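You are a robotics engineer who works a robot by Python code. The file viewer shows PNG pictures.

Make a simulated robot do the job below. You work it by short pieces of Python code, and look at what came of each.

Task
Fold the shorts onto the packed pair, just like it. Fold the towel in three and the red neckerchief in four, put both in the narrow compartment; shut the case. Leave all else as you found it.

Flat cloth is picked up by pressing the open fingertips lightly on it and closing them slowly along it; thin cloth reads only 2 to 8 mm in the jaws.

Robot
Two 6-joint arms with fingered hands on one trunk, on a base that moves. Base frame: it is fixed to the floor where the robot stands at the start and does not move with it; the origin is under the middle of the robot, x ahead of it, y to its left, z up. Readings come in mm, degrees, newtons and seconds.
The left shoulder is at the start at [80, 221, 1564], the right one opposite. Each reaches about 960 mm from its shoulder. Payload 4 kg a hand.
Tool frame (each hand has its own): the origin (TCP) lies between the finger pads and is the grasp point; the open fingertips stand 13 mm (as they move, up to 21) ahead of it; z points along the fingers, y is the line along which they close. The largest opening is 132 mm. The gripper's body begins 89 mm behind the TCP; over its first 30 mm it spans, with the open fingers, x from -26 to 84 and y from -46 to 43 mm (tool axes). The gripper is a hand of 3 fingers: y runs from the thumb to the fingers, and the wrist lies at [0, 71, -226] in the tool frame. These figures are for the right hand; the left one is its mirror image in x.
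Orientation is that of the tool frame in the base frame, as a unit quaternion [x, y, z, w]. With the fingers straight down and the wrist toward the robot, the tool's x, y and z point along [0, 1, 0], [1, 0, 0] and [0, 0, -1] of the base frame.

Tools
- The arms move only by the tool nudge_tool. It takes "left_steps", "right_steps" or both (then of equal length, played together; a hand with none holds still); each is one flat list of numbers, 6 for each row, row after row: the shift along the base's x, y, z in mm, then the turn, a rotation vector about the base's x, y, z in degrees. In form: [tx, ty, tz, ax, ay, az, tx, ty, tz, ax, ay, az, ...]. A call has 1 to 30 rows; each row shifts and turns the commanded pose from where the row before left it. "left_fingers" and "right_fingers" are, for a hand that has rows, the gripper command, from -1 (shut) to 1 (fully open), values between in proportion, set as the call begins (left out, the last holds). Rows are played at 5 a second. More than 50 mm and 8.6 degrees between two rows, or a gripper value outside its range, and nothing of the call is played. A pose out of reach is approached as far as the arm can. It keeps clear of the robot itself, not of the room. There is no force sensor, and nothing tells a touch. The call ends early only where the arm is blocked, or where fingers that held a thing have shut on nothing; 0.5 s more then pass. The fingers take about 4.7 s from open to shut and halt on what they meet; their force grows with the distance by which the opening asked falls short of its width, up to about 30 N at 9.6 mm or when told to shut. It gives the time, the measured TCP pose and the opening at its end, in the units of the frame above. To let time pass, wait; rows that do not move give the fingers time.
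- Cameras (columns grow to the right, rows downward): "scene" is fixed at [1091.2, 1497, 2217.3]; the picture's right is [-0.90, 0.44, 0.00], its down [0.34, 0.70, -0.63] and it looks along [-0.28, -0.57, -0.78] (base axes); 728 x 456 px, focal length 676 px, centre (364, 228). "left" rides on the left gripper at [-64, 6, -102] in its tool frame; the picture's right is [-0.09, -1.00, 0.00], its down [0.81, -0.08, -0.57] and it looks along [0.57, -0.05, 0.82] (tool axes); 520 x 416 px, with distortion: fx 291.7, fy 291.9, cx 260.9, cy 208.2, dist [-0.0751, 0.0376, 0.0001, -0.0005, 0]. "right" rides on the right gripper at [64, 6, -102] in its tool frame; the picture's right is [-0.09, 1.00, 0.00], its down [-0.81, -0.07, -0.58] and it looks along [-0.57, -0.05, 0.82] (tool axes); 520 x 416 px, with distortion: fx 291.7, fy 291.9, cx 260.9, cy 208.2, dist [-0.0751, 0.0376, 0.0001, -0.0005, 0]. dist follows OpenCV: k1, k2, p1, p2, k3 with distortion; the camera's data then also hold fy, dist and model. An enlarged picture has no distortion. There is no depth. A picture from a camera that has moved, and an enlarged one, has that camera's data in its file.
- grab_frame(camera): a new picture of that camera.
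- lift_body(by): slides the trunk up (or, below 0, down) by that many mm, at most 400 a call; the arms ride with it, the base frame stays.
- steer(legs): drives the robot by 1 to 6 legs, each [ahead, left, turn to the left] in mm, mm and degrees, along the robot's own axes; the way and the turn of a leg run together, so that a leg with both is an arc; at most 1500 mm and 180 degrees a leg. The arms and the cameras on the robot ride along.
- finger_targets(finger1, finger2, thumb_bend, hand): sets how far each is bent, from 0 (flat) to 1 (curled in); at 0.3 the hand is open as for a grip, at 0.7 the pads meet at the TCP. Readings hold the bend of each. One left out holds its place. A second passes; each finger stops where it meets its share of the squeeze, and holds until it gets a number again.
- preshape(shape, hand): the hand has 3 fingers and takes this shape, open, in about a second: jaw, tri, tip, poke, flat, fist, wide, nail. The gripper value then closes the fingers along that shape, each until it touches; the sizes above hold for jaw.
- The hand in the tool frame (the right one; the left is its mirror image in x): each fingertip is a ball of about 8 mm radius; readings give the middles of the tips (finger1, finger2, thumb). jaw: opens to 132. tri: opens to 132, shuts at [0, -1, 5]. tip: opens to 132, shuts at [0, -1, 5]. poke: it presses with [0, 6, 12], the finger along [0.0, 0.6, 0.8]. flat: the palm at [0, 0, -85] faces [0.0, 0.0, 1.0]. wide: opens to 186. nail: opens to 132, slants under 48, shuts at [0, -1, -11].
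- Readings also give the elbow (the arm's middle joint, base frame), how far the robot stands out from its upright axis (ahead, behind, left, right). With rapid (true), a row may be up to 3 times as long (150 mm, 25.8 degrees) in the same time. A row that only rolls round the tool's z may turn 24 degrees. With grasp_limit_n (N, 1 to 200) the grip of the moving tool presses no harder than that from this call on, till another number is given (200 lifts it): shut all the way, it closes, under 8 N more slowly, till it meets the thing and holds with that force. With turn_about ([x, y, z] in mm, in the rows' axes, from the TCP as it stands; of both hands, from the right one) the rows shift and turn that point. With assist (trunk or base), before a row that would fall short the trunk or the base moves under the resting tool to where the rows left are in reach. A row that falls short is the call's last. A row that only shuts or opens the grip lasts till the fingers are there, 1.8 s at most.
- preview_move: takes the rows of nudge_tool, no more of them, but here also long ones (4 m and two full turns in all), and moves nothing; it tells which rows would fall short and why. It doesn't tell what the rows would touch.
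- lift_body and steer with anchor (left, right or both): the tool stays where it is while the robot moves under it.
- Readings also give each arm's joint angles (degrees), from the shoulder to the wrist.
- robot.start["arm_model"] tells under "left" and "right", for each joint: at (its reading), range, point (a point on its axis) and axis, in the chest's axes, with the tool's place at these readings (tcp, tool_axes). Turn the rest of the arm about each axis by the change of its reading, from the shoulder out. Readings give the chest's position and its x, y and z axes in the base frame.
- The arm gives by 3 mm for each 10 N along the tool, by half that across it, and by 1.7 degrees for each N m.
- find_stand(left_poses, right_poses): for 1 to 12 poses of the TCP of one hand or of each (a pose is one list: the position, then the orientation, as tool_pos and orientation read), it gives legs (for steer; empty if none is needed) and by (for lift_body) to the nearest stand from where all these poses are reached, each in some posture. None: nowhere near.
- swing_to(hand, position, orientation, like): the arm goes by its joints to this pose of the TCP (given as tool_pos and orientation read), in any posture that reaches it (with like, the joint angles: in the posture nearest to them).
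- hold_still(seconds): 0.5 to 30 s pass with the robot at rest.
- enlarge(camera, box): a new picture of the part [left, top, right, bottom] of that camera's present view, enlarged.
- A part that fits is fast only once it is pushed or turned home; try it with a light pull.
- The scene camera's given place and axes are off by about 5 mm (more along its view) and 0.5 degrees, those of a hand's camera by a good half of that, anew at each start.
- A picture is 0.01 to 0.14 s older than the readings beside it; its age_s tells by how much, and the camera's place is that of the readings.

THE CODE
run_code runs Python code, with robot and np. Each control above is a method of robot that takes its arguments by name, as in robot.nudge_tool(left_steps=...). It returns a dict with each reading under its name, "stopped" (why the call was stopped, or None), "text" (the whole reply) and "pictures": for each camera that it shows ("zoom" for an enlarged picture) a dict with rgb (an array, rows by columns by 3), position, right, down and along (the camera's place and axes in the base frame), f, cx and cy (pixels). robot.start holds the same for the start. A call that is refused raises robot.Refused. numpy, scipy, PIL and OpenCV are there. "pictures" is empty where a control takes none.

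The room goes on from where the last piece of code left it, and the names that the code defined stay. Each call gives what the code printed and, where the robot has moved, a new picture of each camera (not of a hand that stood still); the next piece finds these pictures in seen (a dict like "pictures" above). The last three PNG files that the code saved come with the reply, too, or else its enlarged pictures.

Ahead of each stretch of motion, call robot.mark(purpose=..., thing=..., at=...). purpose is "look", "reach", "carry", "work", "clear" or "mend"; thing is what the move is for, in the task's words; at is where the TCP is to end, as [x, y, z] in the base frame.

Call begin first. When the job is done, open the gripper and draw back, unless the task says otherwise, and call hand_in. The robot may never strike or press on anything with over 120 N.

Request:
begin()

```text
The code runs in /workdir/runs/start0.
time_s: 0.0
left_tool_pos: [497.9, 270.3, 877.1]
left_orientation: [0.707, 0.707, 0.0, 0.0]
left_gripper_width: 132.0
left_shape: jaw
left_bend: [0.3, 0.3, 0.3]
left_fingertips: [[-12.2, 73.8, 4.1], [11.3, 74.6, 5.2], [-0.6, -74.9, 4.1]]
left_joint angles: [5.8, 20.3, 0.0, 55.6, -4.1, -115.5, -6.3]
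left_elbow: [245.0, 237.0, 1225.0]
right_tool_pos: [546.1, -152.2, 907.3]
right_orientation: [0.707, 0.707, 0.0, 0.0]
right_gripper_width: 132.0
right_shape: jaw
right_bend: [0.3, 0.3, 0.3]
right_fingertips: [[12.4, 74.5, 6.1], [-11.7, 74.5, 5.2], [0.0, -75.4, 4.0]]
right_joint angles: [-7.3, 29.1, 0.0, 47.0, 5.2, -115.6, 7.8]
right_elbow: [294.0, -193.0, 1254.0]
trunk travel left (down, up): [-816.0, 24.0]
robot x, y, heading: [-1.8, 1.3, 0.0]
stands out: [680.0, 290.0, 310.0, 300.0]
chest position: [4.6, 0.5, 1563.5]
chest axes: [[1.0, 0.0, -0.0029], [0.0, 1.0, -0.0003], [0.0029, 0.0003, 1.0]]
at 0 s; pictures: scene, right, left
```

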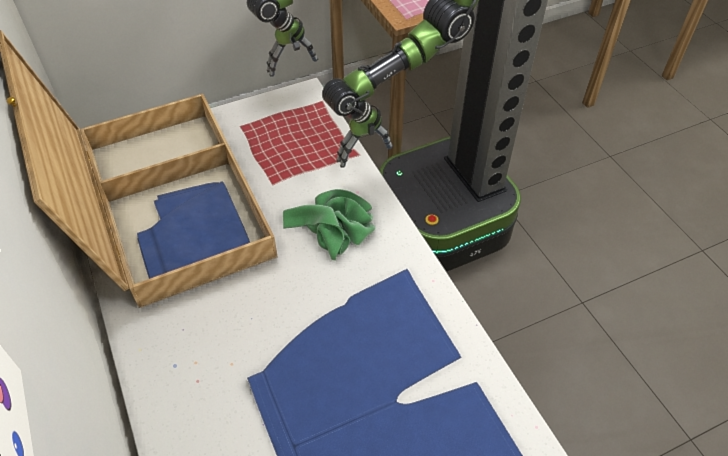

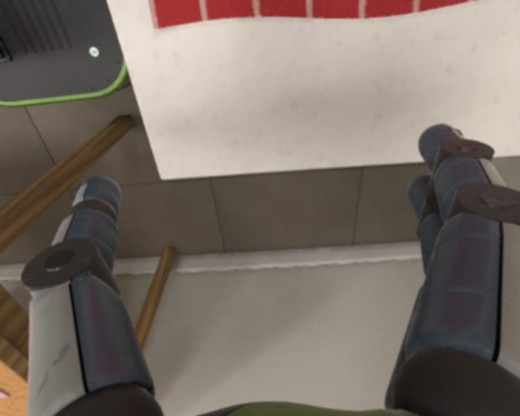

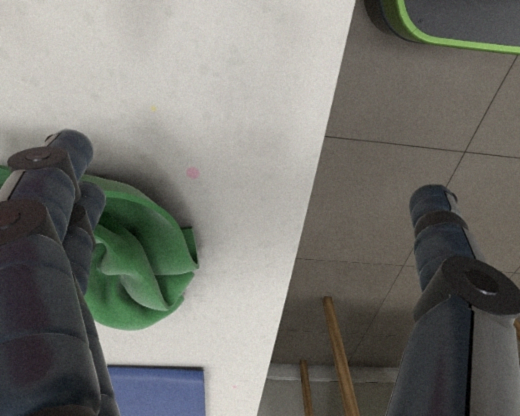

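```python
import json
print({k:(v if k not in('pictures','text') else None) for k,v in robot.start.items()})
for k,v in robot.start['pictures'].items():
    print(k,{a:(b if a!='rgb' else b.shape) for a,b in v.items()})
r1=robot.enlarge(camera='scene',box=[0,20,300,320])
r2=robot.enlarge(camera='scene',box=[220,80,400,280])
r3=robot.enlarge(camera='scene',box=[220,240,560,456])
for r in (r1,r2,r3):
    print({a:(b if a!='rgb' else b.shape) for a,b in r['pictures']['zoom'].items()})
```

```text
{'stopped': None, 'text': None, 'time_s': 0.0, 'left_tool_pos': [497.9, 270.3, 877.1], 'left_orientation': [0.707, 0.707, 0.0, 0.0], 'left_gripper_width': 132.0, 'left_shape': 'jaw', 'left_bend': [0.3, 0.3, 0.3], 'left_fingertips': [[-12.2, 73.8, 4.1], [11.3, 74.6, 5.2], [-0.6, -74.9, 4.1]], 'left_joint angles': [5.8, 20.3, 0.0, 55.6, -4.1, -115.5, -6.3], 'left_elbow': [245.0, 237.0, 1225.0], 'right_tool_pos': [546.1, -152.2, 907.3], 'right_orientation': [0.707, 0.707, 0.0, 0.0], 'right_gripper_width': 132.0, 'right_shape': 'jaw', 'right_bend': [0.3, 0.3, 0.3], 'right_fingertips': [[12.4, 74.5, 6.1], [-11.7, 74.5, 5.2], [0.0, -75.4, 4.0]], 'right_joint angles': [-7.3, 29.1, 0.0, 47.0, 5.2, -115.6, 7.8], 'right_elbow': [294.0, -193.0, 1254.0], 'trunk travel left (down, up)': [-816.0, 24.0], 'robot x, y, heading': [-1.8, 1.3, 0.0], 'stands out': [680.0, 290.0, 310.0, 300.0], 'chest position': [4.6, 0.5, 1563.5], 'chest axes': [[1.0, 0.0, -0.0029], [0.0, 1.0, -0.0003], [0.0029, 0.0003, 1.0]], 'pictures': None, 'arm_model': {'left': {'at': [5.78, 20.25, 0.0, 55.61, -4.12, -115.48, -6.26], 'range': [[-107.0, 107.0], [-66.0, 124.0], [0.0, 0.0], [2.0, 147.0], [-164.0, 164.0], [-115.0, 115.0], [-172.0, 172.0]], 'point': [[75.1, 220.3, 104.0], [75.4, 220.3, 0.4], [114.5, 224.3, -105.0], [241.0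, 237.1, -337.7], [337.5, 246.9, -401.0], [562.1, 269.6, -457.1], [517.4, 269.7, -511.0]], 'axis': [[-0.0029, -0.0003, 1.0], [0.1007, -0.9949, 0.0], [0.0, 0.0, 0.0], [0.1007, -0.9949, 0.0], [-0.9655, -0.0977, 0.2413], [0.0832, -0.9941, -0.0697], [0.638, -0.0006, 0.77]], 'slides': [False, False, False, False, False, False, False], 'tcp': [492.8, 269.7, -683.2], 'tool_axes': [[0.0008, 1.0, 0.0002], [1.0, -0.0008, 0.0062], [0.0062, 0.0002, -1.0]]}, 'right': {'at': [-7.31, 29.06, 0.0, 46.95, 5.16, -115.57, 7.82], 'range': [[-107.0, 107.0], [-66.0, 124.0], [0.0, 0.0], [2.0, 147.0], [-164.0, 164.0], [-115.0, 115.0], [-172.0, 172.0]], 'point': [[75.1, -221.4, 103.9], [75.4, -221.3, 0.3], [129.9, -214.3, -97.9], [289.9, -193.8, -308.4], [386.3, -181.5, -371.4], [610.3, -152.8, -426.9], [565.6, -152.8, -480.8]], 'axis': [[0.0029, 0.0003, -1.0], [0.1272, -0.9919, 0.0001], [0.0, 0.0, 0.0], [0.1272, -0.9919, 0.0001], [0.9632, 0.1235, -0.2388], [0.1054, -0.9906, -0.0873], [-0.6388, -0.0002, -0.7693]], 'slides': [False, False, False, False, False, False, False], 'tcp': [540.8, -152.7, -652.9], 'tool_axes': [[-0.0007, 1.0, 0.0003], [1.0, 0.0007, 0.0052], [0.0052, 0.0003, -1.0]]}}}
scene {'position': array([1091.2, 1497. , 2217.3]), 'right': array([-0.8994,  0.4372,  0.    ]), 'down': array([ 0.3389,  0.6973, -0.6316]), 'along': array([-0.2761, -0.5681, -0.7753]), 'f': 676.3, 'cx': 364.0, 'cy': 228.0, 'age_s': 0.035, 'rgb': (456, 728, 3)}
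right {'position': array([ 552.6,  -87.8, 1009.6]), 'right': array([ 9.959e-01, -9.140e-02, -3.000e-04]), 'down': array([-0.0746, -0.8148,  0.5749]), 'along': array([-0.0528, -0.5725, -0.8182]), 'f': 291.7, 'cx': 260.9, 'cy': 208.2, 'fy': 291.9, 'dist': array([-0.0751,  0.0376,  0.0001, -0.0005,  0.    ]), 'model': 'radial', 'age_s': 0.034, 'rgb': (416, 520, 3)}
left {'position': array([503.5, 206. , 977.5]), 'right': array([-9.957e-01, -9.250e-02, -7.000e-04]), 'down': array([-0.0761,  0.8144,  0.5753]), 'along': array([-0.0527,  0.5729, -0.818 ]), 'f': 291.7, 'cx': 260.9, 'cy': 208.2, 'fy': 291.9, 'dist': array([-0.0751,  0.0376,  0.0001, -0.0005,  0.    ]), 'model': 'radial', 'age_s': 0.028, 'rgb': (416, 520, 3)}
{'position': array([1091.2, 1497. , 2217.3]), 'right': array([-0.8994,  0.4372,  0.    ]), 'down': array([ 0.3389,  0.6973, -0.6316]), 'along': array([-0.2761, -0.5681, -0.7753]), 'f': 1027.9, 'cx': 553.3, 'cy': 316.2, 'age_s': 0.035, 'rgb': (456, 728, 3)}
{'position': array([1091.2, 1497. , 2217.3]), 'right': array([-0.8994,  0.4372,  0.    ]), 'down': array([ 0.3389,  0.6973, -0.6316]), 'along': array([-0.2761, -0.5681, -0.7753]), 'f': 1541.9, 'cx': 487.1, 'cy': 337.4, 'age_s': 0.035, 'rgb': (456, 728, 3)}
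{'position': array([1091.2, 1497. , 2217.3]), 'right': array([-0.8994,  0.4372,  0.    ]), 'down': array([ 0.3389,  0.6973, -0.6316]), 'along': array([-0.2761, -0.5681, -0.7753]), 'f': 1427.7, 'cx': 309.1, 'cy': -25.3, 'age_s': 0.035, 'rgb': (456, 728, 3)}
at 0 s; pictures: 002_zoom.png, 003_zoom.png, 004_zoom.png
```

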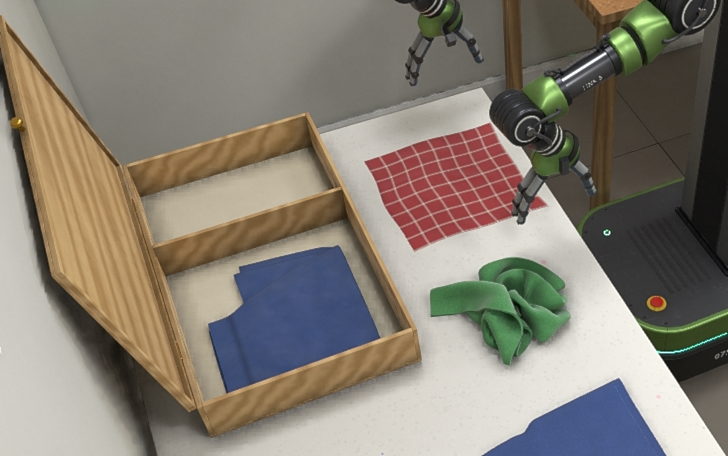

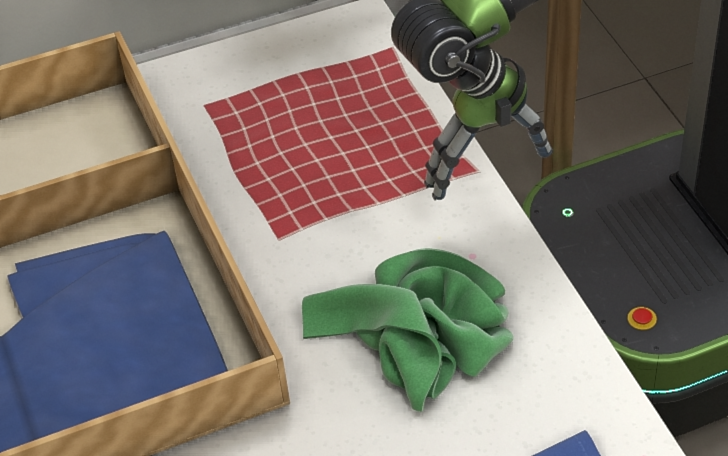

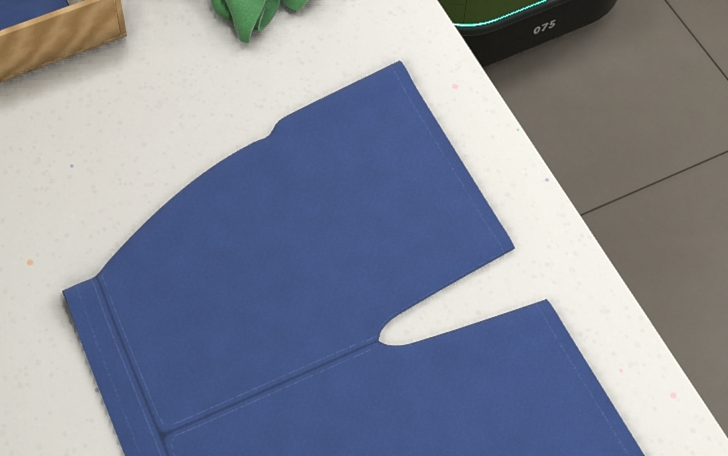

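```python
import cv2, numpy as np
from PIL import Image
from scipy.spatial.transform import Rotation as Rot
np.set_printoptions(precision=1,suppress=True,linewidth=150)
def ray(p,u,v):
    if 'dist' in p and p['dist'] is not None:
        K=np.array([[p['f'],0,p['cx']],[0,p.get('fy',p['f']),p['cy']],[0,0,1]])
        x,y=cv2.undistortPoints(np.array([[[u,v]]],float),K,np.array(p['dist'],float))[0,0]
    else:
        x=(u-p['cx'])/p['f'];y=(v-p['cy'])/p['f']
    d=np.array(p['along'])+x*np.array(p['right'])+y*np.array(p['down'])
    return np.array(p['position'],float),d/np.linalg.norm(d)
def onz(p,u,v,z):
    o,d=ray(p,u,v);return o+d*(z-o[2])/d[2]
def tri(*obs):
    A=np.zeros((3,3));b=np.zeros(3);rs=[]
    for p,u,v in obs:
        o,d=ray(p,u,v);M=np.eye(3)-np.outer(d,d);A+=M;b+=M@o;rs.append((o,M))
    X=np.linalg.solve(A,b)
    return X,[round(float(np.linalg.norm(M@(X-o))),1) for o,M in rs]
def proj(p,X):
    X=np.asarray(X,float);D=X-np.array(p['position'])
    z=D@np.array(p['along']);x=D@np.array(p['right'])/z;y=D@np.array(p['down'])/z
    if 'dist' in p and p['dist'] is not None:
        k1,k2,p1,p2,k3=p['dist'];r2=x*x+y*y;s=1+k1*r2+k2*r2*r2+k3*r2**3
        x,y=x*s+2*p1*x*y+p2*(r2+2*x*x),y*s+p1*(r2+2*y*y)+2*p2*x*y
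    u=p['f']*x+p['cx'];v=p.get('fy',p['f'])*y+p['cy']
    u=np.where(z>0,u,-1e4)
    return np.stack([u,v],-1)
def ortho(p,z,xr,yr,s=1.0,fn=None,grid=50):
    # picture: up = +x, left = +y
    xs=np.arange(xr[1],xr[0],-1/s);ys=np.arange(yr[1],yr[0],-1/s)
    Y,X=np.meshgrid(ys,xs)
    uv=proj(p,np.stack([X,Y,np.full_like(X,z)],-1)).astype(np.float32)
    im=cv2.remap(np.ascontiguousarray(p['rgb']),uv[...,0],uv[...,1],cv2.INTER_CUBIC)
    if grid:
        ov=im.copy()
        for x in range(int(np.ceil(xr[0]/grid))*grid,int(xr[1]),grid):
            r=int(round((xr[1]-x)*s));cv2.line(ov,(0,r),(im.shape[1],r),(255,255,0),1)
        for y in range(int(np.ceil(yr[0]/grid))*grid,int(yr[1]),grid):
            c=int(round((yr[1]-y)*s));cv2.line(ov,(c,0),(c,im.shape[0]),(255,255,0),1)
        im=cv2.addWeighted(ov,0.35,im,0.65,0)
        for x in range(int(np.ceil(xr[0]/grid))*grid,int(xr[1]),grid):
            r=int(round((xr[1]-x)*s));cv2.putText(im,str(x),(2,r-2),0,0.4,(255,0,0),1)
        for y in range(int(np.ceil(yr[0]/grid))*grid,int(yr[1]),grid):
            c=int(round((yr[1]-y)*s));cv2.putText(im,str(y),(c+2,12),0,0.4,(255,0,0),1)
    if fn: Image.fromarray(im).save(fn)
    return im
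def zoom(cam,box):
    return robot.enlarge(camera=cam,box=box)['pictures']['zoom']
S0=robot.start['pictures']
z2=r2['pictures']['zoom']
print(tri((z2,473,257),(S0['left'],193,173)))
print(tri((z2,393,48),(S0['right'],158,28)))
print(tri((r1['pictures']['zoom'],483,87),(S0['right'],161,179)))
print(tri((r3['pictures']['zoom'],401,61),(S0['left'],204,368)))
a=zoom('scene',[120,170,270,290])
b=zoom('scene',[0,20,160,200])
c=zoom('scene',[60,80,260,210])
```

```text
(array([542.1, 317.8, 780.3]), [3.9, 3.9])
(array([474.2, -91.3, 778.6]), [6.5, 6.5])
(array([ 440.2, -211.8,  775.5]), [7.6, 7.6])
(array([541.4, 619. , 782.8]), [2.9, 2.9])
at 0 s; pictures: 005_zoom.png, 006_zoom.png, 007_zoom.png
```

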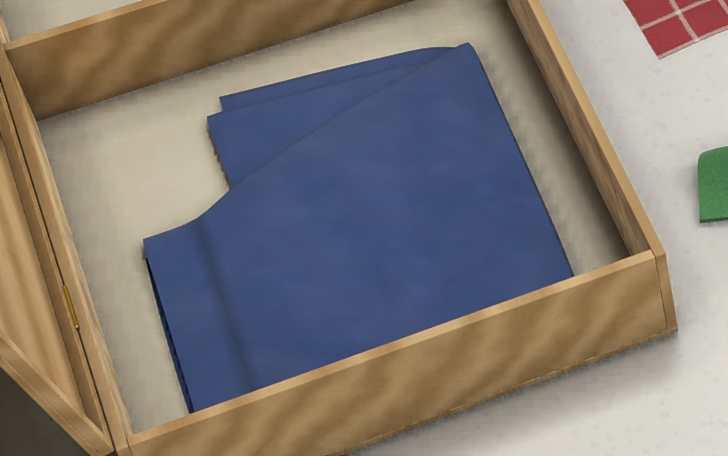

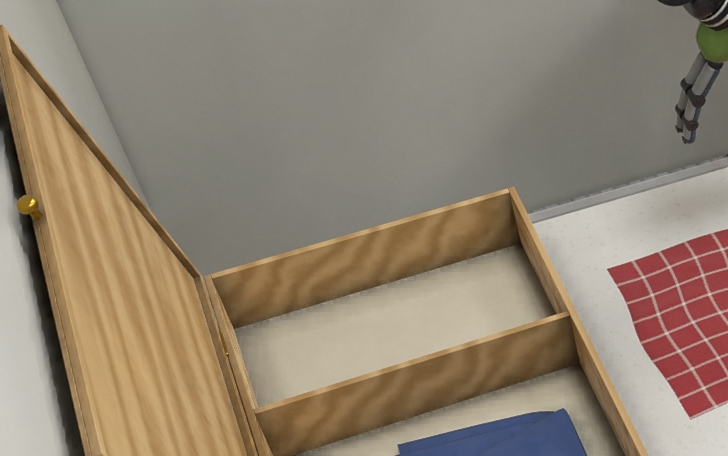

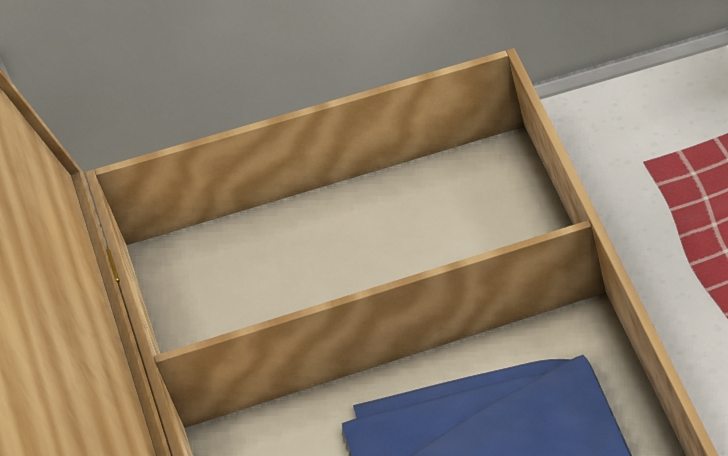

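```python
ZT=780
def mosaic(z,xr,yr,s,fn,boxes,grid=50):
    out=None
    for p in boxes:
        im=ortho(p,z,xr,yr,s,None,0)
        m=(im.sum(-1)>0).astype(np.uint8); m=cv2.erode(m,np.ones((5,5),np.uint8))>0
        if out is None: out=im.copy()
        else: out[m]=im[m]
    im=out
    if grid:
        ov=im.copy()
        for x in range(int(np.ceil(xr[0]/grid))*grid,int(xr[1]),grid):
            r=int(round((xr[1]-x)*s));cv2.line(ov,(0,r),(im.shape[1],r),(255,255,0),1)
        for y in range(int(np.ceil(yr[0]/grid))*grid,int(yr[1]),grid):
            c=int(round((yr[1]-y)*s));cv2.line(ov,(c,0),(c,im.shape[0]),(255,255,0),1)
        im=cv2.addWeighted(ov,0.3,im,0.7,0)
        for x in range(int(np.ceil(xr[0]/grid))*grid,int(xr[1]),grid):
            r=int(round((xr[1]-x)*s));cv2.putText(im,str(x),(2,r-2),0,0.35,(255,0,0),1)
        for y in range(int(np.ceil(yr[0]/grid))*grid,int(yr[1]),grid):
            c=int(round((yr[1]-y)*s));cv2.putText(im,str(y),(c+2,12),0,0.35,(255,0,0),1)
    Image.fromarray(im).save(fn)
mosaic(780,(380,1300),(-350,1250),0.9,'o1.png',[S0['scene'],r1['pictures']['zoom'],r2['pictures']['zoom'],r3['pictures']['zoom'],a,c])
mosaic(795,(750,1250),(-50,450),1.8,'o2.png',[S0['scene'],a])
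```

```text
at 0 s; pictures: o1.png, o2.png
```

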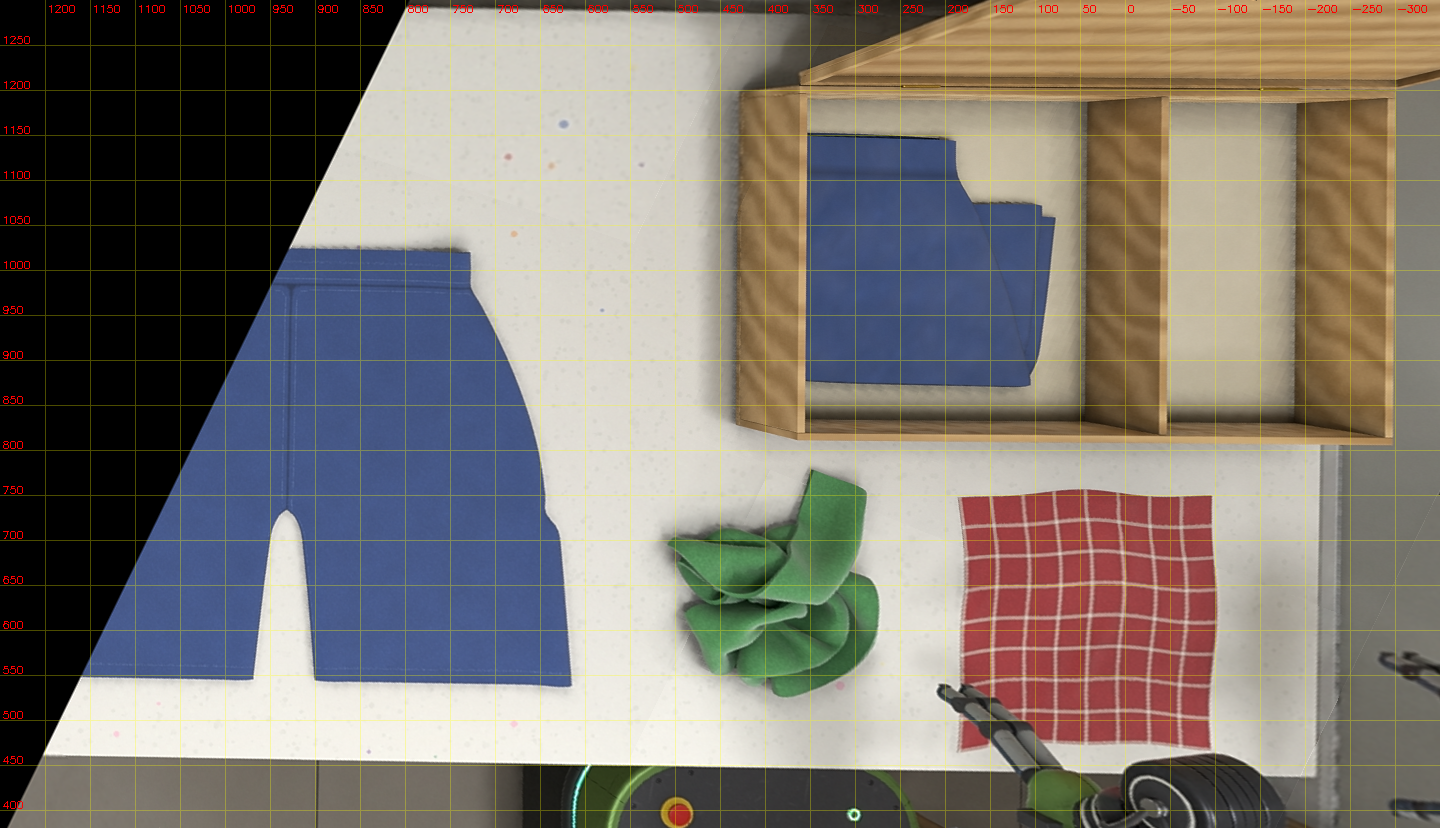

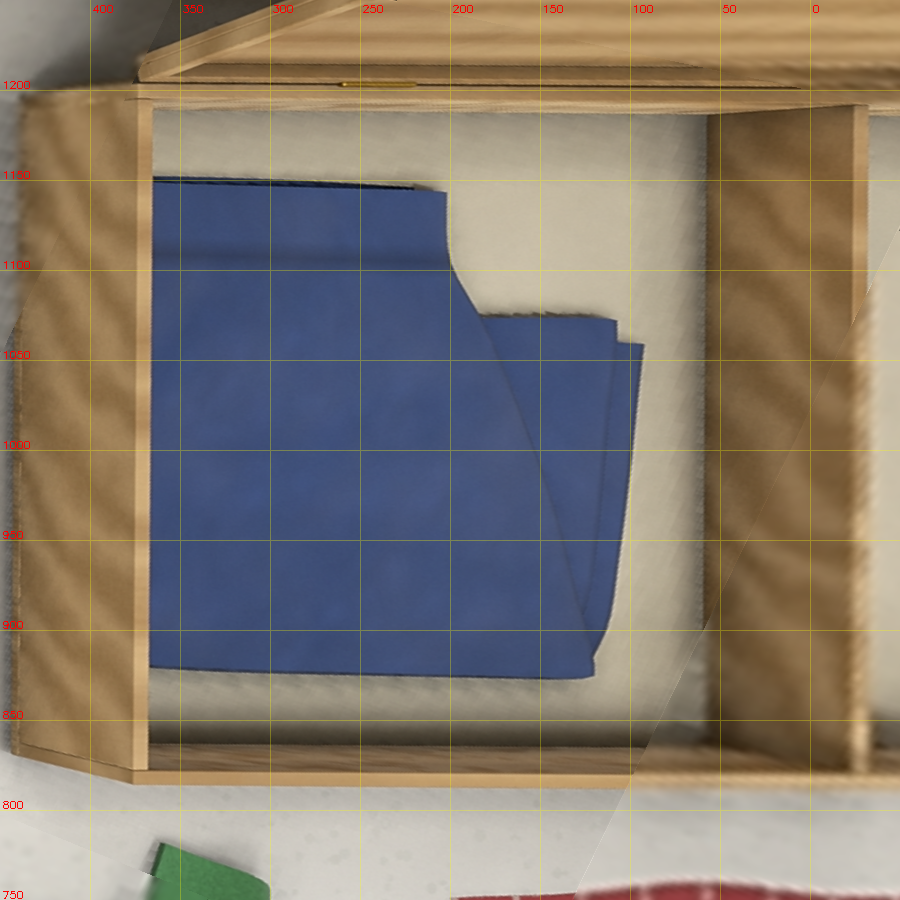

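```python
zt=zoom('scene',[268,180,389,270])
zw=zoom('scene',[230,360,351,456])
zb=zoom('scene',[360,120,560,290])
for u,v in [(440,272),(385,180),(520,210),(505,245)]:
    print(onz(S0['scene'],u,v,0),onz(S0['scene'],u,v,200),onz(S0['scene'],u,v,300))
```

```text
[126.7 210.7   0. ] [213.7 326.7 200. ] [257.2 384.7 300. ]
[  95.3 -336.4    0. ] [ 185.2 -171.1  200. ] [230.1 -88.4 300. ]
[-348.8   76.8    0. ] [-218.9  204.9  200. ] [-153.9  269.   300. ]
[-184.2  209.5    0. ] [-69.2 325.6 200. ] [-11.7 383.7 300. ]
at 0 s; pictures: 008_zoom.png, 009_zoom.png, 010_zoom.png
```

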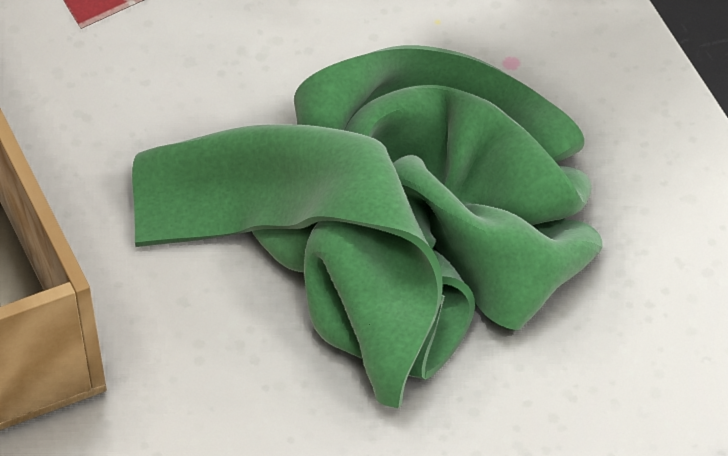

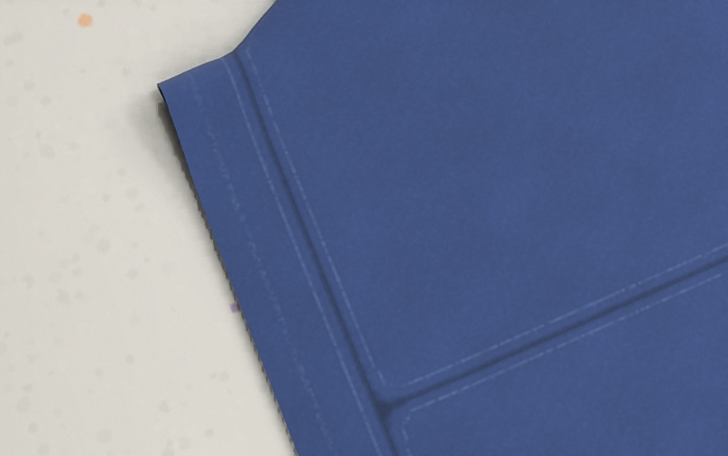

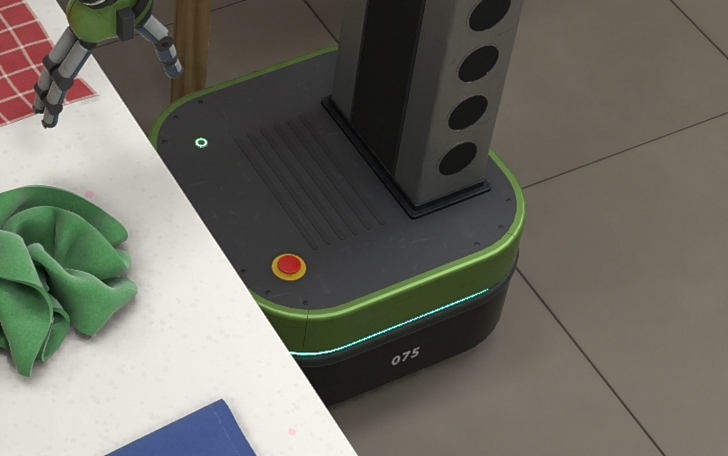

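```python
from scipy.optimize import least_squares
AM=robot.start['arm_model']
IDX=[0,1,3,4,5,6]
def fk(side,q,full=False):
    m=AM[side];R=np.eye(3);t=np.zeros(3);pts=[]
    for k,i in enumerate(IDX):
        a=np.array(m['axis'][i]);a=a/np.linalg.norm(a);p=np.array(m['point'][i])
        pts.append(R@p+t)
        Ri=Rot.from_rotvec(a*np.radians(q[k]-m['at'][i])).as_matrix()
        t=t+R@(p-Ri@p);R=R@Ri
    P=R@np.array(m['tcp'])+t;M=R@np.array(m['tool_axes']).T
    return (P,M,pts) if full else (P,M)
def lims(side):
    r=np.array(AM[side]['range'])[IDX];return r[:,0],r[:,1]
def ik(side,P,M,base,q0=None):
    # base=(x,y,heading,chest z)
    Rb=Rot.from_euler('z',base[2],degrees=True).as_matrix()
    Pc=Rb.T@(np.array(P,float)-np.array([base[0],base[1],base[3]]))-np.array([6,0,3]);Mc=Rb.T@M
    lo,hi=lims(side)
    if q0 is None:q0=np.array(AM[side]['at'])[IDX]
    q0=np.clip(q0,lo+.5,hi-.5)
    def f(q):
        p,m=fk(side,q);return np.r_[p-Pc,300*Rot.from_matrix(m@Mc.T).as_rotvec()]
    s=least_squares(f,q0,bounds=(lo,hi),xtol=1e-5,ftol=1e-5,max_nfev=40)
    return s.x,np.linalg.norm(s.fun)
M0=np.array([[0,1,0],[1,0,0],[0,0,-1.]])
def ori(yaw,tilt=(0,0,0)):
    # yaw: heading of the tool's y (thumb->fingers); tilt: rotvec (deg) in base axes applied after
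    return Rot.from_rotvec(np.radians(tilt)).as_matrix()@Rot.from_euler('z',yaw,degrees=True).as_matrix()@M0
def quat(M):return [round(float(v),4) for v in Rot.from_matrix(M).as_quat()]
def fs(**k):
    try:
        r=robot.find_stand(**k);return r['text']
    except Exception as e:return repr(e)
print(fs(left_poses=[[1000,1120,790]+quat(ori(90)),[1000,740,790]+quat(ori(90))]))
print(fs(left_poses=[[1150,900,790]+quat(ori(0))]))
print(fs(left_poses=[[1250,200,790]+quat(ori(0))]))
print(fs(left_poses=[[1000,1120,790]+quat(ori(90)),[1000,740,790]+quat(ori(90))],right_poses=[[570,1220,790]+quat(ori(90)),[570,640,790]+quat(ori(90))]))
print(fs(right_poses=[[1000,1120,790]+quat(ori(90)),[1000,740,790]+quat(ori(90))],left_poses=[[570,1220,790]+quat(ori(90)),[570,640,790]+quat(ori(90))]))
```

```text
legs: [[450.0, 825.0, 0.0], [0.0, 0.0, -15.0]]
by: -200.0
legs: None
by: None
legs: [[975.0, -450.0, 0.0]]
by: -200.0
legs: None
by: None
legs: [[375.0, 975.0, 0.0], [0.0, 0.0, 30.0]]
by: -200.0
at 0 s; pictures: scene
```

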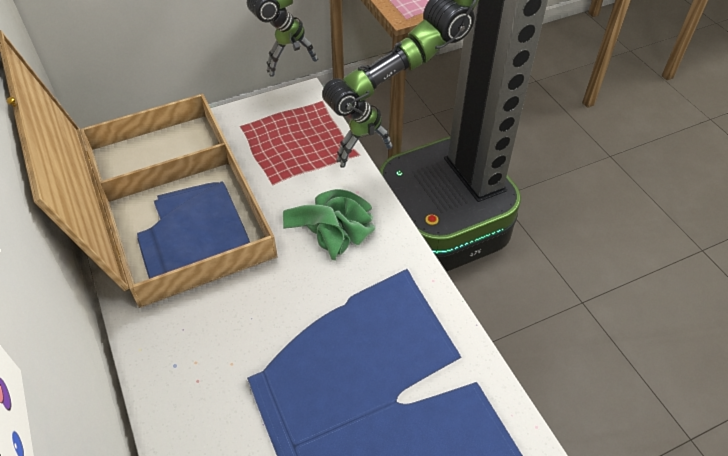

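```python
for y in (0,250,600,900,1200):
    for x in (950,1050,1100,1150,1200):
        print(x,y,fs(left_poses=[[x,y+150,790]+quat(ori(-60))],right_poses=[[x,y-150,790]+quat(ori(60))]).replace('\n',' '))
for nm,(u,v) in dict(colFR=(323,102),colFL=(413,216),colBL=(490,187),estop=(289,266),led=(201,143),rear=(523,210),left=(400,292),front=(152,140)).items():
    print(nm,onz(zb,u,v,250),onz(zb,u,v,300))
print(tri((zb,201,143),(S0['right'],94,51)))
```

```text
950 0 legs: [[825.0, -300.0, 0.0], [0.0, 0.0, 60.0]] by: -100.0
1050 0 legs: [[900.0, -300.0, 0.0], [0.0, 0.0, 60.0]] by: -100.0
1100 0 legs: None by: None
1150 0 legs: None by: None
1200 0 legs: None by: None
950 250 legs: [[450.0, 225.0, 0.0]] by: -100.0
1050 250 legs: None by: None
1100 250 legs: None by: None
1150 250 legs: None by: None
1200 250 legs: None by: None
950 600 legs: None by: None
1050 600 legs: None by: None
1100 600 legs: None by: None
1150 600 legs: None by: None
1200 600 legs: None by: None
950 900 legs: [[450.0, 900.0, 0.0]] by: -100.0
1050 900 legs: [[450.0, 900.0, 0.0]] by: -200.0
1100 900 legs: None by: None
1150 900 legs: None by: None
1200 900 legs: None by: None
950 1200 legs: None by: None
1050 1200 legs: None by: None
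1100 1200 legs: None by: None
1150 1200 legs: None by: None
1200 1200 legs: None by: None
colFR [ -68.5 -132.6  250. ] [-39.  -91.2 300. ]
colFL [-68.3 125.6 250. ] [-38.9 160.5 300. ]
colBL [-200.1  126.6  250. ] [-167.3  161.5  300. ]
estop [139.6 129.4 250. ] [163.8 164.2 300. ]
led [ 139.5 -137.5  250. ] [163.7 -96.  300. ]
rear [-218.   185.5  250. ] [-184.8  218.8  300. ]
left [ 23.5 238.5 250. ] [ 50.7 270.5 300. ]
front [ 202.7 -175.1  250. ] [ 225.2 -132.6  300. ]
(array([ 148.1, -131.2,  254.6]), [5.8, 5.8])
at 0 s; pictures: scene
```

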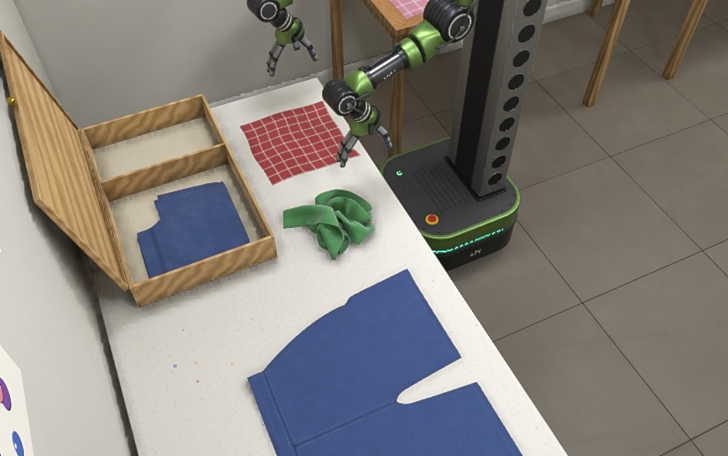

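```python
for x in (800,900,1000):
  for y in range(75,1300,75):
    print(x,y,fs(left_poses=[[x,y+150,790]+quat(ori(-60))],right_poses=[[x,y-150,790]+quat(ori(60))]).replace('\n',' '))
```

```text
800 75 legs: [[375.0, 150.0, 0.0], [0.0, 0.0, 15.0]] by: -100.0
800 150 legs: [[375.0, 150.0, 0.0]] by: -100.0
800 225 legs: [[450.0, 225.0, 0.0], [0.0, 0.0, -15.0]] by: -100.0
800 300 legs: [[450.0, 300.0, 0.0], [0.0, 0.0, -15.0]] by: -100.0
800 375 legs: [[450.0, 375.0, 0.0], [0.0, 0.0, -15.0]] by: -100.0
800 450 legs: [[450.0, 450.0, 0.0], [0.0, 0.0, -15.0]] by: -100.0
800 525 legs: [[450.0, 525.0, 0.0], [0.0, 0.0, -15.0]] by: -100.0
800 600 legs: [[450.0, 600.0, 0.0], [0.0, 0.0, -15.0]] by: -100.0
800 675 legs: [[450.0, 675.0, 0.0], [0.0, 0.0, -15.0]] by: -100.0
800 750 legs: [[450.0, 750.0, 0.0], [0.0, 0.0, -15.0]] by: -100.0
800 825 legs: [[450.0, 825.0, 0.0], [0.0, 0.0, -15.0]] by: -100.0
800 900 legs: [[450.0, 900.0, 0.0], [0.0, 0.0, -15.0]] by: -100.0
800 975 legs: [[450.0, 975.0, 0.0], [0.0, 0.0, -15.0]] by: -100.0
800 1050 legs: None by: None
800 1125 legs: None by: None
800 1200 legs: None by: None
800 1275 legs: None by: None
900 75 legs: [[825.0, -300.0, 0.0], [0.0, 0.0, 60.0]] by: -100.0
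900 150 legs: [[450.0, 225.0, 0.0]] by: -100.0
900 225 legs: [[450.0, 225.0, 0.0]] by: -100.0
900 300 legs: [[450.0, 300.0, 0.0]] by: -100.0
900 375 legs: [[450.0, 375.0, 0.0]] by: -100.0
900 450 legs: [[450.0, 450.0, 0.0]] by: -100.0
900 525 legs: [[450.0, 525.0, 0.0]] by: -100.0
900 600 legs: [[450.0, 600.0, 0.0]] by: -100.0
900 675 legs: [[450.0, 675.0, 0.0]] by: -100.0
900 750 legs: [[450.0, 750.0, 0.0]] by: -100.0
900 825 legs: [[450.0, 825.0, 0.0]] by: -100.0
900 900 legs: [[450.0, 900.0, 0.0]] by: -100.0
900 975 legs: [[450.0, 975.0, 0.0]] by: -100.0
900 1050 legs: [[450.0, 975.0, 0.0]] by: -100.0
900 1125 legs: [[450.0, 975.0, 0.0]] by: -100.0
900 1200 legs: None by: None
900 1275 legs: None by: None
1000 75 legs: [[900.0, -300.0, 0.0], [0.0, 0.0, 60.0]] by: -100.0
1000 150 legs: None by: None
1000 225 legs: None by: None
1000 300 legs: None by: None
1000 375 legs: None by: None
1000 450 legs: None by: None
1000 525 legs: None by: None
1000 600 legs: None by: None
1000 675 legs: None by: None
1000 750 legs: None by: None
1000 825 legs: None by: None
1000 900 legs: None by: None
1000 975 legs: None by: None
1000 1050 legs: None by: None
1000 1125 legs: None by: None
1000 1200 legs: None by: None
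1000 1275 legs: None by: None
at 0 s; pictures: scene
```

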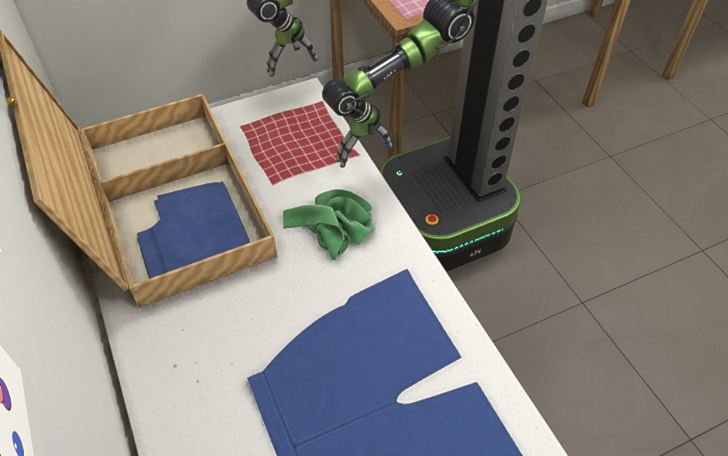

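```python
import time
def margin(side,q):
    lo,hi=lims(side);return float(np.min(np.minimum(q-lo,hi-q)))
t0=time.time()
for h in (1250,1350,1450):
  for yaw in (-150,-120,-90,-45,0,45,90,120,150):
    row=[]
    for y in (420,220,0,-200):
        ok=[]
        q0=np.array([0,20,60,0,-90,yaw*0.8])
        for x in range(200,900,50):
            q,e=ik('left',[x,y,795],ori(yaw),(0,0,0,h),q0)
            if e>1:
                q,e=ik('left',[x,y,795],ori(yaw),(0,0,0,h),np.array([0,20,60,0,-90,-yaw*0.8]))
            if e<1 and margin('left',q)>3: ok.append(x);q0=q
        row.append((ok[0],ok[-1]) if ok else None)
    print(h,yaw,row)
print(time.time()-t0)
```

```text
1250 -150 [(250, 300), (350, 800), (350, 750), (350, 650)]
1250 -120 [(250, 750), (300, 750), (550, 700), (550, 600)]
1250 -90 [(250, 750), (600, 750), (700, 700), (550, 550)]
1250 -45 [None, None, None, None]
1250 0 [None, None, None, None]
1250 45 [None, None, (200, 200), (200, 600)]
1250 90 [(700, 700), (600, 750), (200, 700), (200, 650)]
1250 120 [(550, 700), (300, 750), (300, 750), (200, 200)]
1250 150 [(300, 750), (350, 800), (200, 300), (200, 550)]
1350 -150 [(200, 300), (200, 750), (200, 700), (250, 550)]
1350 -120 [(250, 700), (200, 750), (400, 650), (400, 500)]
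1350 -90 [(200, 700), (250, 700), (600, 650), None]
1350 -45 [(200, 650), (650, 650), None, None]
1350 0 [None, (650, 650), None, None]
1350 45 [None, (650, 650), (200, 600), (200, 550)]
1350 90 [(600, 650), (250, 700), (200, 700), (200, 600)]
1350 120 [(400, 700), (200, 750), (250, 700), (200, 200)]
1350 150 [(200, 700), (200, 750), (200, 350), (200, 650)]
1450 -150 [(200, 350), (200, 700), (200, 650), (200, 450)]
1450 -120 [(250, 650), (200, 650), (250, 600), (200, 400)]
1450 -90 [(200, 600), (200, 650), (400, 550), (300, 350)]
1450 -45 [(200, 550), (550, 600), None, (350, 350)]
1450 0 [(550, 550), None, (200, 500), (200, 400)]
1450 45 [(550, 550), (550, 600), (200, 550), (200, 450)]
1450 90 [(400, 550), (200, 650), (200, 600), (200, 500)]
1450 120 [(250, 600), (200, 650), (250, 650), (200, 250)]
1450 150 [(200, 650), (200, 700), (200, 350), (200, 550)]
32.536344051361084
at 0 s; pictures: none, as the robot has not moved
```

```python
def _rod(a,t):
    K=np.array([[0,-a[2],a[1]],[a[2],0,-a[0]],[-a[1],a[0],0]]);return np.eye(3)+np.sin(t)*K+(1-np.cos(t))*K@K
_C={}
for s in AM:
    m=AM[s];ax=np.array(m['axis'])[IDX];ax/=np.linalg.norm(ax,axis=1)[:,None]
    U,_,Vt=np.linalg.svd(np.array(m['tool_axes']).T)
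    _C[s]=(ax,np.array(m['point'])[IDX],np.array(m['at'])[IDX],np.array(m['tcp']),U@Vt)
def fk2(side,q):
    ax,pt,at,tcp,TA=_C[side];R=np.eye(3);t=np.zeros(3);pts=[];axs=[]
    for k in range(6):
        pts.append(R@pt[k]+t);axs.append(R@ax[k])
        Ri=_rod(ax[k],np.radians(q[k]-at[k]));t=t+R@(pt[k]-Ri@pt[k]);R=R@Ri
    return R@tcp+t,R@TA,np.array(pts),np.array(axs)
def rv(R):
    return cv2.Rodrigues(np.ascontiguousarray(R))[0][:,0]
def Rz(d):return _rod(np.array([0,0,1.]),np.radians(d))
OFF=np.array([5.,0,-3])
def toC(P,M,base):
    Rb=Rz(base[2]);return Rb.T@(np.array(P,float)-np.array([base[0],base[1],base[3]]))-OFF,Rb.T@M
def toW(p,base):
    return (np.asarray(p)+OFF)@Rz(base[2]).T+np.array([base[0],base[1],base[3]])
def ik2(side,P,M,base,q0,n=40):
    Pc,Mc=toC(P,M,base);q=np.array(q0,float)
    for it in range(n):
        p,m,pts,axs=fk2(side,q)
        e=np.r_[Pc-p,250*rv(Mc@m.T)];en=np.linalg.norm(e)
        if en<0.1:break
        J=np.vstack([np.cross(axs,p-pts).T,250*axs.T])
        d=np.degrees(J.T@np.linalg.solve(J@J.T+100*np.eye(6),e))
        d*=min(1,20/np.abs(d).max());q+=d;q[2]=max(q[2],2)
    return q,en
def caps(side,q,base):
    p,m,pts,axs=fk2(side,q)
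    sh,el,wr=pts[1],pts[2],pts[4];sx=1 if side=='right' else -1
    palm=p-m[:,2]*135;cam=p+m@np.array([64*sx,6,-110])
    L=[(sh,el,60),(el,wr,52),(wr,palm,55),(palm,p-m[:,2]*30,42),(palm,cam,28)]
    return [(toW(a,base),toW(b,base),r) for a,b,r in L]
TT=np.linspace(0,1,9)[:,None]
def armdist(cl,cr):
    best=1e9
    for a,b,r in cl:
        A=a+TT*(b-a)
        for c,d,s in cr:
            B=c+TT*(d-c);best=min(best,np.sqrt(((A[:,None]-B[None])**2).sum(-1)).min()-r-s)
    return best
def seed(side,yawrel):
    return np.array([0,20,60,0,-60,(yawrel if side=='left' else -yawrel)],float)
# sign of the last joint
for s in ('left','right'):
    q=np.array(AM[s]['at'])[IDX].copy();q[5]+=20;p,m,_,_=fk2(s,q);print(s,np.degrees(np.arctan2(m[1,1],m[0,1])))
def ev(base,L,R,ql=None,qr=None):
    out=[]
    for s,(P,yaw,tilt),q0 in (('left',L,ql),('right',R,qr)):
        if q0 is None:q0=seed(s,yaw-base[2])
        q,e=ik2(s,P,ori(yaw,tilt),base,q0);out.append((q,e))
    d=armdist(caps('left',out[0][0],base),caps('right',out[1][0],base))
    return out[0][0],out[1][0],max(out[0][1],out[1][1]),d
def mg(s,q):
    lo,hi=lims(s);m=np.minimum(q-lo,hi-q);m[2]=min(m[2],q[2]-18);return m.min()
import itertools
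res=[];t0=time.time()
for th,bx,by,h in itertools.product((20,35,50),(300,340,380),(700,780,860,940),(1300,1380,1450)):
    if bx+130*np.sin(np.radians(th))-68*np.cos(np.radians(th))>415:continue
    b=(bx,by,th,h);b2=(bx,by-290,th,h)
    ql,qr,e,d=ev(b,([568,1228,795],-90,(0,0,0)),([1002,1115,795],-100,(0,0,0)))
    if e>1:continue
    ql2,qr2,e2,d2=ev(b2,([568,640,810],-90,(15,0,0)),([1002,750,810],-100,(15,0,0)),ql,qr)
    if e2>1:continue
    m=min(mg('left',ql),mg('right',qr),mg('left',ql2),mg('right',qr2))
    res.append((min(m*4,d,d2),b,round(m),round(d),round(d2),ql.round(),qr.round(),ql2.round(),qr2.round()))
res.sort(key=lambda r:-r[0])
for r in res[:10]:print(r[1:])
print(time.time()-t0)
```

```text
left 15.152906155198952
right -15.158079354231425
((340, 700, 50, 1380), 7, 275, 51, array([ -14.,    7.,   91.,  -32.,  -74., -124.]), array([  5.,  41.,  39.,  29., -49., 132.]), array([ -66.,   -4.,  101.,  -56., -108.,  -87.]), array([ 15.,  22.,  68.,  46., -57., 121.]))
((340, 780, 50, 1450), 5, 258, 44, array([ -23.,    1.,   86.,  -37.,  -71., -109.]), array([ 11.,  32.,  42.,  35., -48., 121.]), array([ -78.,    2.,   84.,  -50., -110.,  -70.]), array([ 23.,  17.,  64.,  53., -57., 107.]))
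((300, 860, 50, 1450), 3, 212, 27, array([-36.,   3.,  84., -39., -79., -99.]), array([ 20.,  29.,  47.,  37., -55., 113.]), array([ -84.,   15.,   68.,  -47., -112.,  -62.]), array([ 34.,  19.,  62.,  55., -65.,  99.]))
((300, 700, 50, 1300), 2, 261, 24, array([ -17.,   14.,   96.,  -33.,  -86., -128.]), array([  8.,  45.,  45.,  27., -60., 135.]), array([ -65.,    4.,  106.,  -59., -113.,  -99.]), array([ 18.,  28.,  72.,  43., -66., 127.]))
((300, 940, 50, 1450), 1, 161, 30, array([-48.,   1.,  86., -40., -87., -90.]), array([ 28.,  21.,  60.,  38., -63., 109.]), array([ -92.,   24.,   53.,  -42., -114.,  -53.]), array([ 43.,  16.,  66.,  56., -73.,  95.]))
((300, 780, 50, 1380), 1, 238, 4, array([ -26.,    6.,   92.,  -36.,  -81., -114.]), array([ 14.,  35.,  50.,  32., -57., 126.]), array([ -75.,    7.,   90.,  -54., -114.,  -80.]), array([ 25.,  21.,  69.,  50., -65., 114.]))
((340, 700, 50, 1300), 0, 270, 39, array([ -14.,    9.,  102.,  -31.,  -85., -131.]), array([  5.,  38.,  58.,  24., -63., 140.]), array([ -66.,   -2.,  113.,  -60., -115.,  -99.]), array([ 15.,  22.,  81.,  41., -67., 132.]))
((340, 860, 50, 1450), -1, 217, 14, array([ -35.,   -3.,   91.,  -39.,  -79., -100.]), array([ 18.,  21.,  59.,  35., -57., 119.]), array([ -87.,    9.,   75.,  -46., -116.,  -62.]), array([ 33.,  12.,  71.,  54., -66., 102.]))
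((340, 780, 50, 1380), -2, 246, 8, array([ -23.,    1.,   99.,  -36.,  -81., -117.]), array([ 11.,  28.,  61.,  29., -60., 131.]), array([ -78.,    1.,   96.,  -54., -117.,  -80.]), array([ 23.,  15.,  78.,  48., -65., 118.]))
((340, 940, 50, 1450), -3, 165, 18, array([-48.,  -5.,  93., -40., -87., -90.]), array([ 27.,  14.,  70.,  36., -64., 113.]), array([ -95.,   18.,   62.,  -41., -118.,  -53.]), array([ 43.,   9.,  75.,  55., -74.,  97.]))
0.5712461471557617
at 0 s; pictures: none, as the robot has not moved
```

```python
res=[];t0=time.time()
for th,bx,by,h,T,yl in itertools.product((40,50,60),(280,310,340,370),(580,640,700,760),(1340,1380,1420),(290,),(-90,-75)):
    if bx+130*np.sin(np.radians(th))-68*np.cos(np.radians(th))>412:continue
    b=(bx,by,th,h);b2=(bx,by-T,th,h)
    ql,qr,e,d=ev(b,([568,1228,795],yl,(0,0,0)),([1002,1115,795],-95,(0,0,0)))
    if e>1:continue
    ql2,qr2,e2,d2=ev(b2,([568,640,810],yl,(25,0,0)),([1002,750,810],-95,(25,0,0)),ql,qr)
    if e2>1:continue
    m=min(mg('left',ql),mg('right',qr),mg('left',ql2),mg('right',qr2))
    res.append((min(m*4,d,d2),b,yl,round(m),round(d),round(d2),ql.round(),qr.round(),ql2.round(),qr2.round()))
res.sort(key=lambda r:-r[0])
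for r in res[:10]:print(r[1:])
print(time.time()-t0)
for nm,(u,v) in dict(hemR_out=(401,61),hemR_in=(514,248),hemL_in=(548,299),crotch=(378,341),waistR=(62,291),wbR=(97,276),wbC=(165,433)).items():
    print(nm,onz(r3['pictures']['zoom'],u,v,784))
```

```text
((310, 640, 60, 1340), -90, 14, 278, 41, array([ -20.,   24.,   74.,  -31.,  -73., -127.]), array([ 16.,  48.,  32.,  32., -52., 126.]), array([ -67.,    5.,   95.,  -66., -100.,  -96.]), array([ 28.,  25.,  67.,  59., -59., 111.]))
((280, 760, 60, 1420), -90, 9, 242, 40, array([ -34.,   17.,   70.,  -37.,  -72., -109.]), array([ 26.,  38.,  36.,  38., -54., 111.]), array([ -81.,   15.,   67.,  -61., -106.,  -74.]), array([ 42.,  23.,  56.,  67., -66.,  91.]))
((310, 700, 60, 1420), -90, 8, 273, 53, array([ -26.,   18.,   69.,  -35.,  -67., -116.]), array([ 20.,  44.,  26.,  39., -46., 114.]), array([ -75.,    7.,   78.,  -63., -102.,  -79.]), array([ 34.,  22.,  58.,  67., -59.,  95.]))
((280, 700, 60, 1380), -90, 10, 261, 28, array([ -28.,   22.,   70.,  -35.,  -72., -117.]), array([ 21.,  47.,  28.,  37., -51., 116.]), array([ -74.,   11.,   80.,  -64., -103.,  -85.]), array([ 35.,  25.,  59.,  64., -62., 100.]))
((310, 760, 60, 1420), -90, 7, 242, 28, array([ -32.,   13.,   77.,  -37.,  -72., -112.]), array([ 24.,  31.,  48.,  36., -57., 117.]), array([ -83.,   10.,   74.,  -61., -108.,  -75.]), array([ 40.,  17.,  64.,  66., -66.,  95.]))
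((310, 700, 60, 1380), -90, 10, 261, 24, array([ -26.,   18.,   77.,  -34.,  -73., -120.]), array([ 20.,  38.,  44.,  33., -56., 123.]), array([ -75.,    6.,   86.,  -65., -105.,  -86.]), array([ 34.,  20.,  67.,  63., -62., 103.]))
((310, 640, 60, 1340), -75, 6, 267, 26, array([ -22.,   26.,   70.,  -37.,  -80., -112.]), array([ 16.,  48.,  32.,  32., -52., 126.]), array([ -66.,    7.,   92.,  -66., -109.,  -84.]), array([ 28.,  25.,  67.,  59., -59., 111.]))
((310, 700, 60, 1420), -75, 5, 261, 39, array([ -27.,   21.,   65.,  -39.,  -75., -102.]), array([ 20.,  44.,  26.,  39., -46., 114.]), array([ -74.,   10.,   75.,  -60., -110.,  -67.]), array([ 34.,  22.,  58.,  67., -59.,  95.]))
((340, 700, 50, 1380), -90, 4, 279, 46, array([ -14.,    7.,   91.,  -32.,  -74., -124.]), array([  6.,  42.,  36.,  33., -51., 125.]), array([ -71.,   -2.,   95.,  -64., -111.,  -84.]), array([ 19.,  20.,  67.,  62., -58., 106.]))
((280, 700, 60, 1380), -75, 3, 250, 13, array([ -29.,   25.,   66.,  -39.,  -80., -103.]), array([ 21.,  47.,  28.,  37., -51., 116.]), array([ -73.,   14.,   76.,  -62., -112.,  -72.]), array([ 35.,  25.,  59.,  64., -62., 100.]))
1.3917632102966309
hemR_out [538.8 619.9 784. ]
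hemR_in [547.  902.3 784. ]
hemL_in [545.8 972.  784. ]
crotch [735.6 934.1 784. ]
waistR [1020.2  730.8  784. ]
wbR [979.3 730.5 784. ]
wbC [979.  927.8 784. ]
at 0 s; pictures: none, as the robot has not moved
```

```python
ST=dict(robot.start)
def upd(r,show=True):
    global ST
    for k,v in r.items():
        if k not in('pictures',): ST[k]=v
    if show:
        print('t',r.get('time_s'),'stopped',r.get('stopped'),'base',ST['robot x, y, heading'],'chest z',ST['chest position'][2])
        for s in('left','right'):
            print(' ',s,ST[s+'_tool_pos'],'w',ST[s+'_gripper_width'],'q',ST[s+'_joint angles'],'tips',ST[s+'_fingertips'])
    return r
def pose(s):return np.array(ST[s+'_tool_pos'],float),Rot.from_quat(ST[s+'_orientation']).as_matrix()
def qnow(s):return np.array(ST[s+'_joint angles'],float)[IDX]
def basenow():
    b=ST['robot x, y, heading'];return (b[0],b[1],b[2],ST['chest position'][2]+3)
def rows_of(path):
    out=[]
    for (p0,m0),(p1,m1) in zip(path[:-1],path[1:]):
        out.append(np.r_[p1-p0,np.degrees(rv(m1@m0.T))])
    return np.array(out)
def chk(R):return np.linalg.norm(R[:,:3],axis=1).max(),np.linalg.norm(R[:,3:],axis=1).max()
def fl(R):return [round(float(v),3) for v in np.asarray(R).ravel()]
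def g(w):return float(np.clip(w/66-1,-1,1))
def ease(n,k=0.5):
    t=np.linspace(0,1,n+1);return (1-k)*t+k*(3*t*t-2*t**3)
def jpath(s,q1,n,k=0.4):
    # joint-space path from the present pose, as TCP poses in the base frame
    b=basenow();q0=qnow(s);P0,Mm0=pose(s);path=[]
    for t in ease(n,k):
        p,m,_,_=fk2(s,q0+t*(q1-q0));path.append((toW(p,b),Rz(b[2])@m))
    dp=P0-path[0][0];dm=Mm0@path[0][1].T
    return [(p+dp*(1-t),Rot.from_rotvec(rv(dm)*(1-t)).as_matrix()@m) for (p,m),t in zip(path,np.linspace(0,1,n+1))]
def mkargs(L,R,wl=None,wr=None,**k):
    a=dict(k)
    if L is not None:
        a['left_steps']=fl(L)
        if wl is not None:a['left_fingers']=g(wl)
    if R is not None:
        a['right_steps']=fl(R)
        if wr is not None:a['right_fingers']=g(wr)
    return a
def nudge(L=None,R=None,wl=None,wr=None,show=True,**k):
    return upd(robot.nudge_tool(**mkargs(L,R,wl,wr,**k)),show)
def prev(L=None,R=None):
    r=robot.preview_move(**mkargs(L,R));print(r['text']);return r
B1=(320,660,55,1385)
for tz in (795,945):
    ql,qr,e,d=ev(B1,([568,1228,tz],-90,(0,0,0)),([1002,1115,tz],-95,(0,0,0)));print(ql,qr,e,d)
ql2,qr2,e2,d2=ev((320,340,55,1385),([568,640,810],-90,(25,0,0)),([1002,750,810],-95,(25,0,0)),ql,qr);print(ql2,qr2,e2,d2)
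pl=jpath('left',ql,20);pr=jpath('right',qr,20)
L=rows_of(pl);R=rows_of(pr);print(chk(L),chk(R))
for a_,b_ in list(zip(pl,pr))[::4]:print(a_[0],b_[0])
prev(L,R)
```

```text
[ -16.5   16.7   77.1  -32.3  -69.8 -123.7] [ 10.2  58.6   3.   42.4 -36.6 111.1] 8.269397101600822 294.15195389740546
[ -16.5   20.6   96.9  -30.1  -90.1 -136.1] [ 10.2  44.2  56.9  26.  -70.6 137.9] 0.029640815285634253 274.9102733180097
[-62.9   0.6  91.7 -64.9 -98.2 -88.9] [ 20.2  28.5  53.1  64.5 -51.9 101.8] 0.008966218130434906 79.0555536705238
(np.float64(21.35749500156653), np.float64(9.207042129484599)) (np.float64(22.401588576569623), np.float64(9.52603404160276))
[497.9 270.3 877.1] [ 546.1 -152.2  907.3]
[547.3 231.5 908.8] [ 606.1 -188.3  932.7]
[586.2 179.1 962. ] [ 663.5 -237.7  978.1]
[ 600.   138.1 1022.5] [ 702.1 -277.2 1030.6]
[ 602.5  122.9 1079.4] [ 733.2 -293.6 1081.5]
[ 605.7  123.9 1126.5] [ 762.1 -296.4 1126.5]
every row is in reach
left fingertips at the last pose, as now bent (base frame): [[537.0, 91.0, 1122.0], [551.0, 71.0, 1122.0], [666.0, 167.0, 1123.0]]
right fingertips at the last pose, as now bent (base frame): [[703.0, -344.0, 1122.0], [691.0, -323.0, 1122.0], [826.0, -259.0, 1123.0]]
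at 0 s; pictures: scene
```

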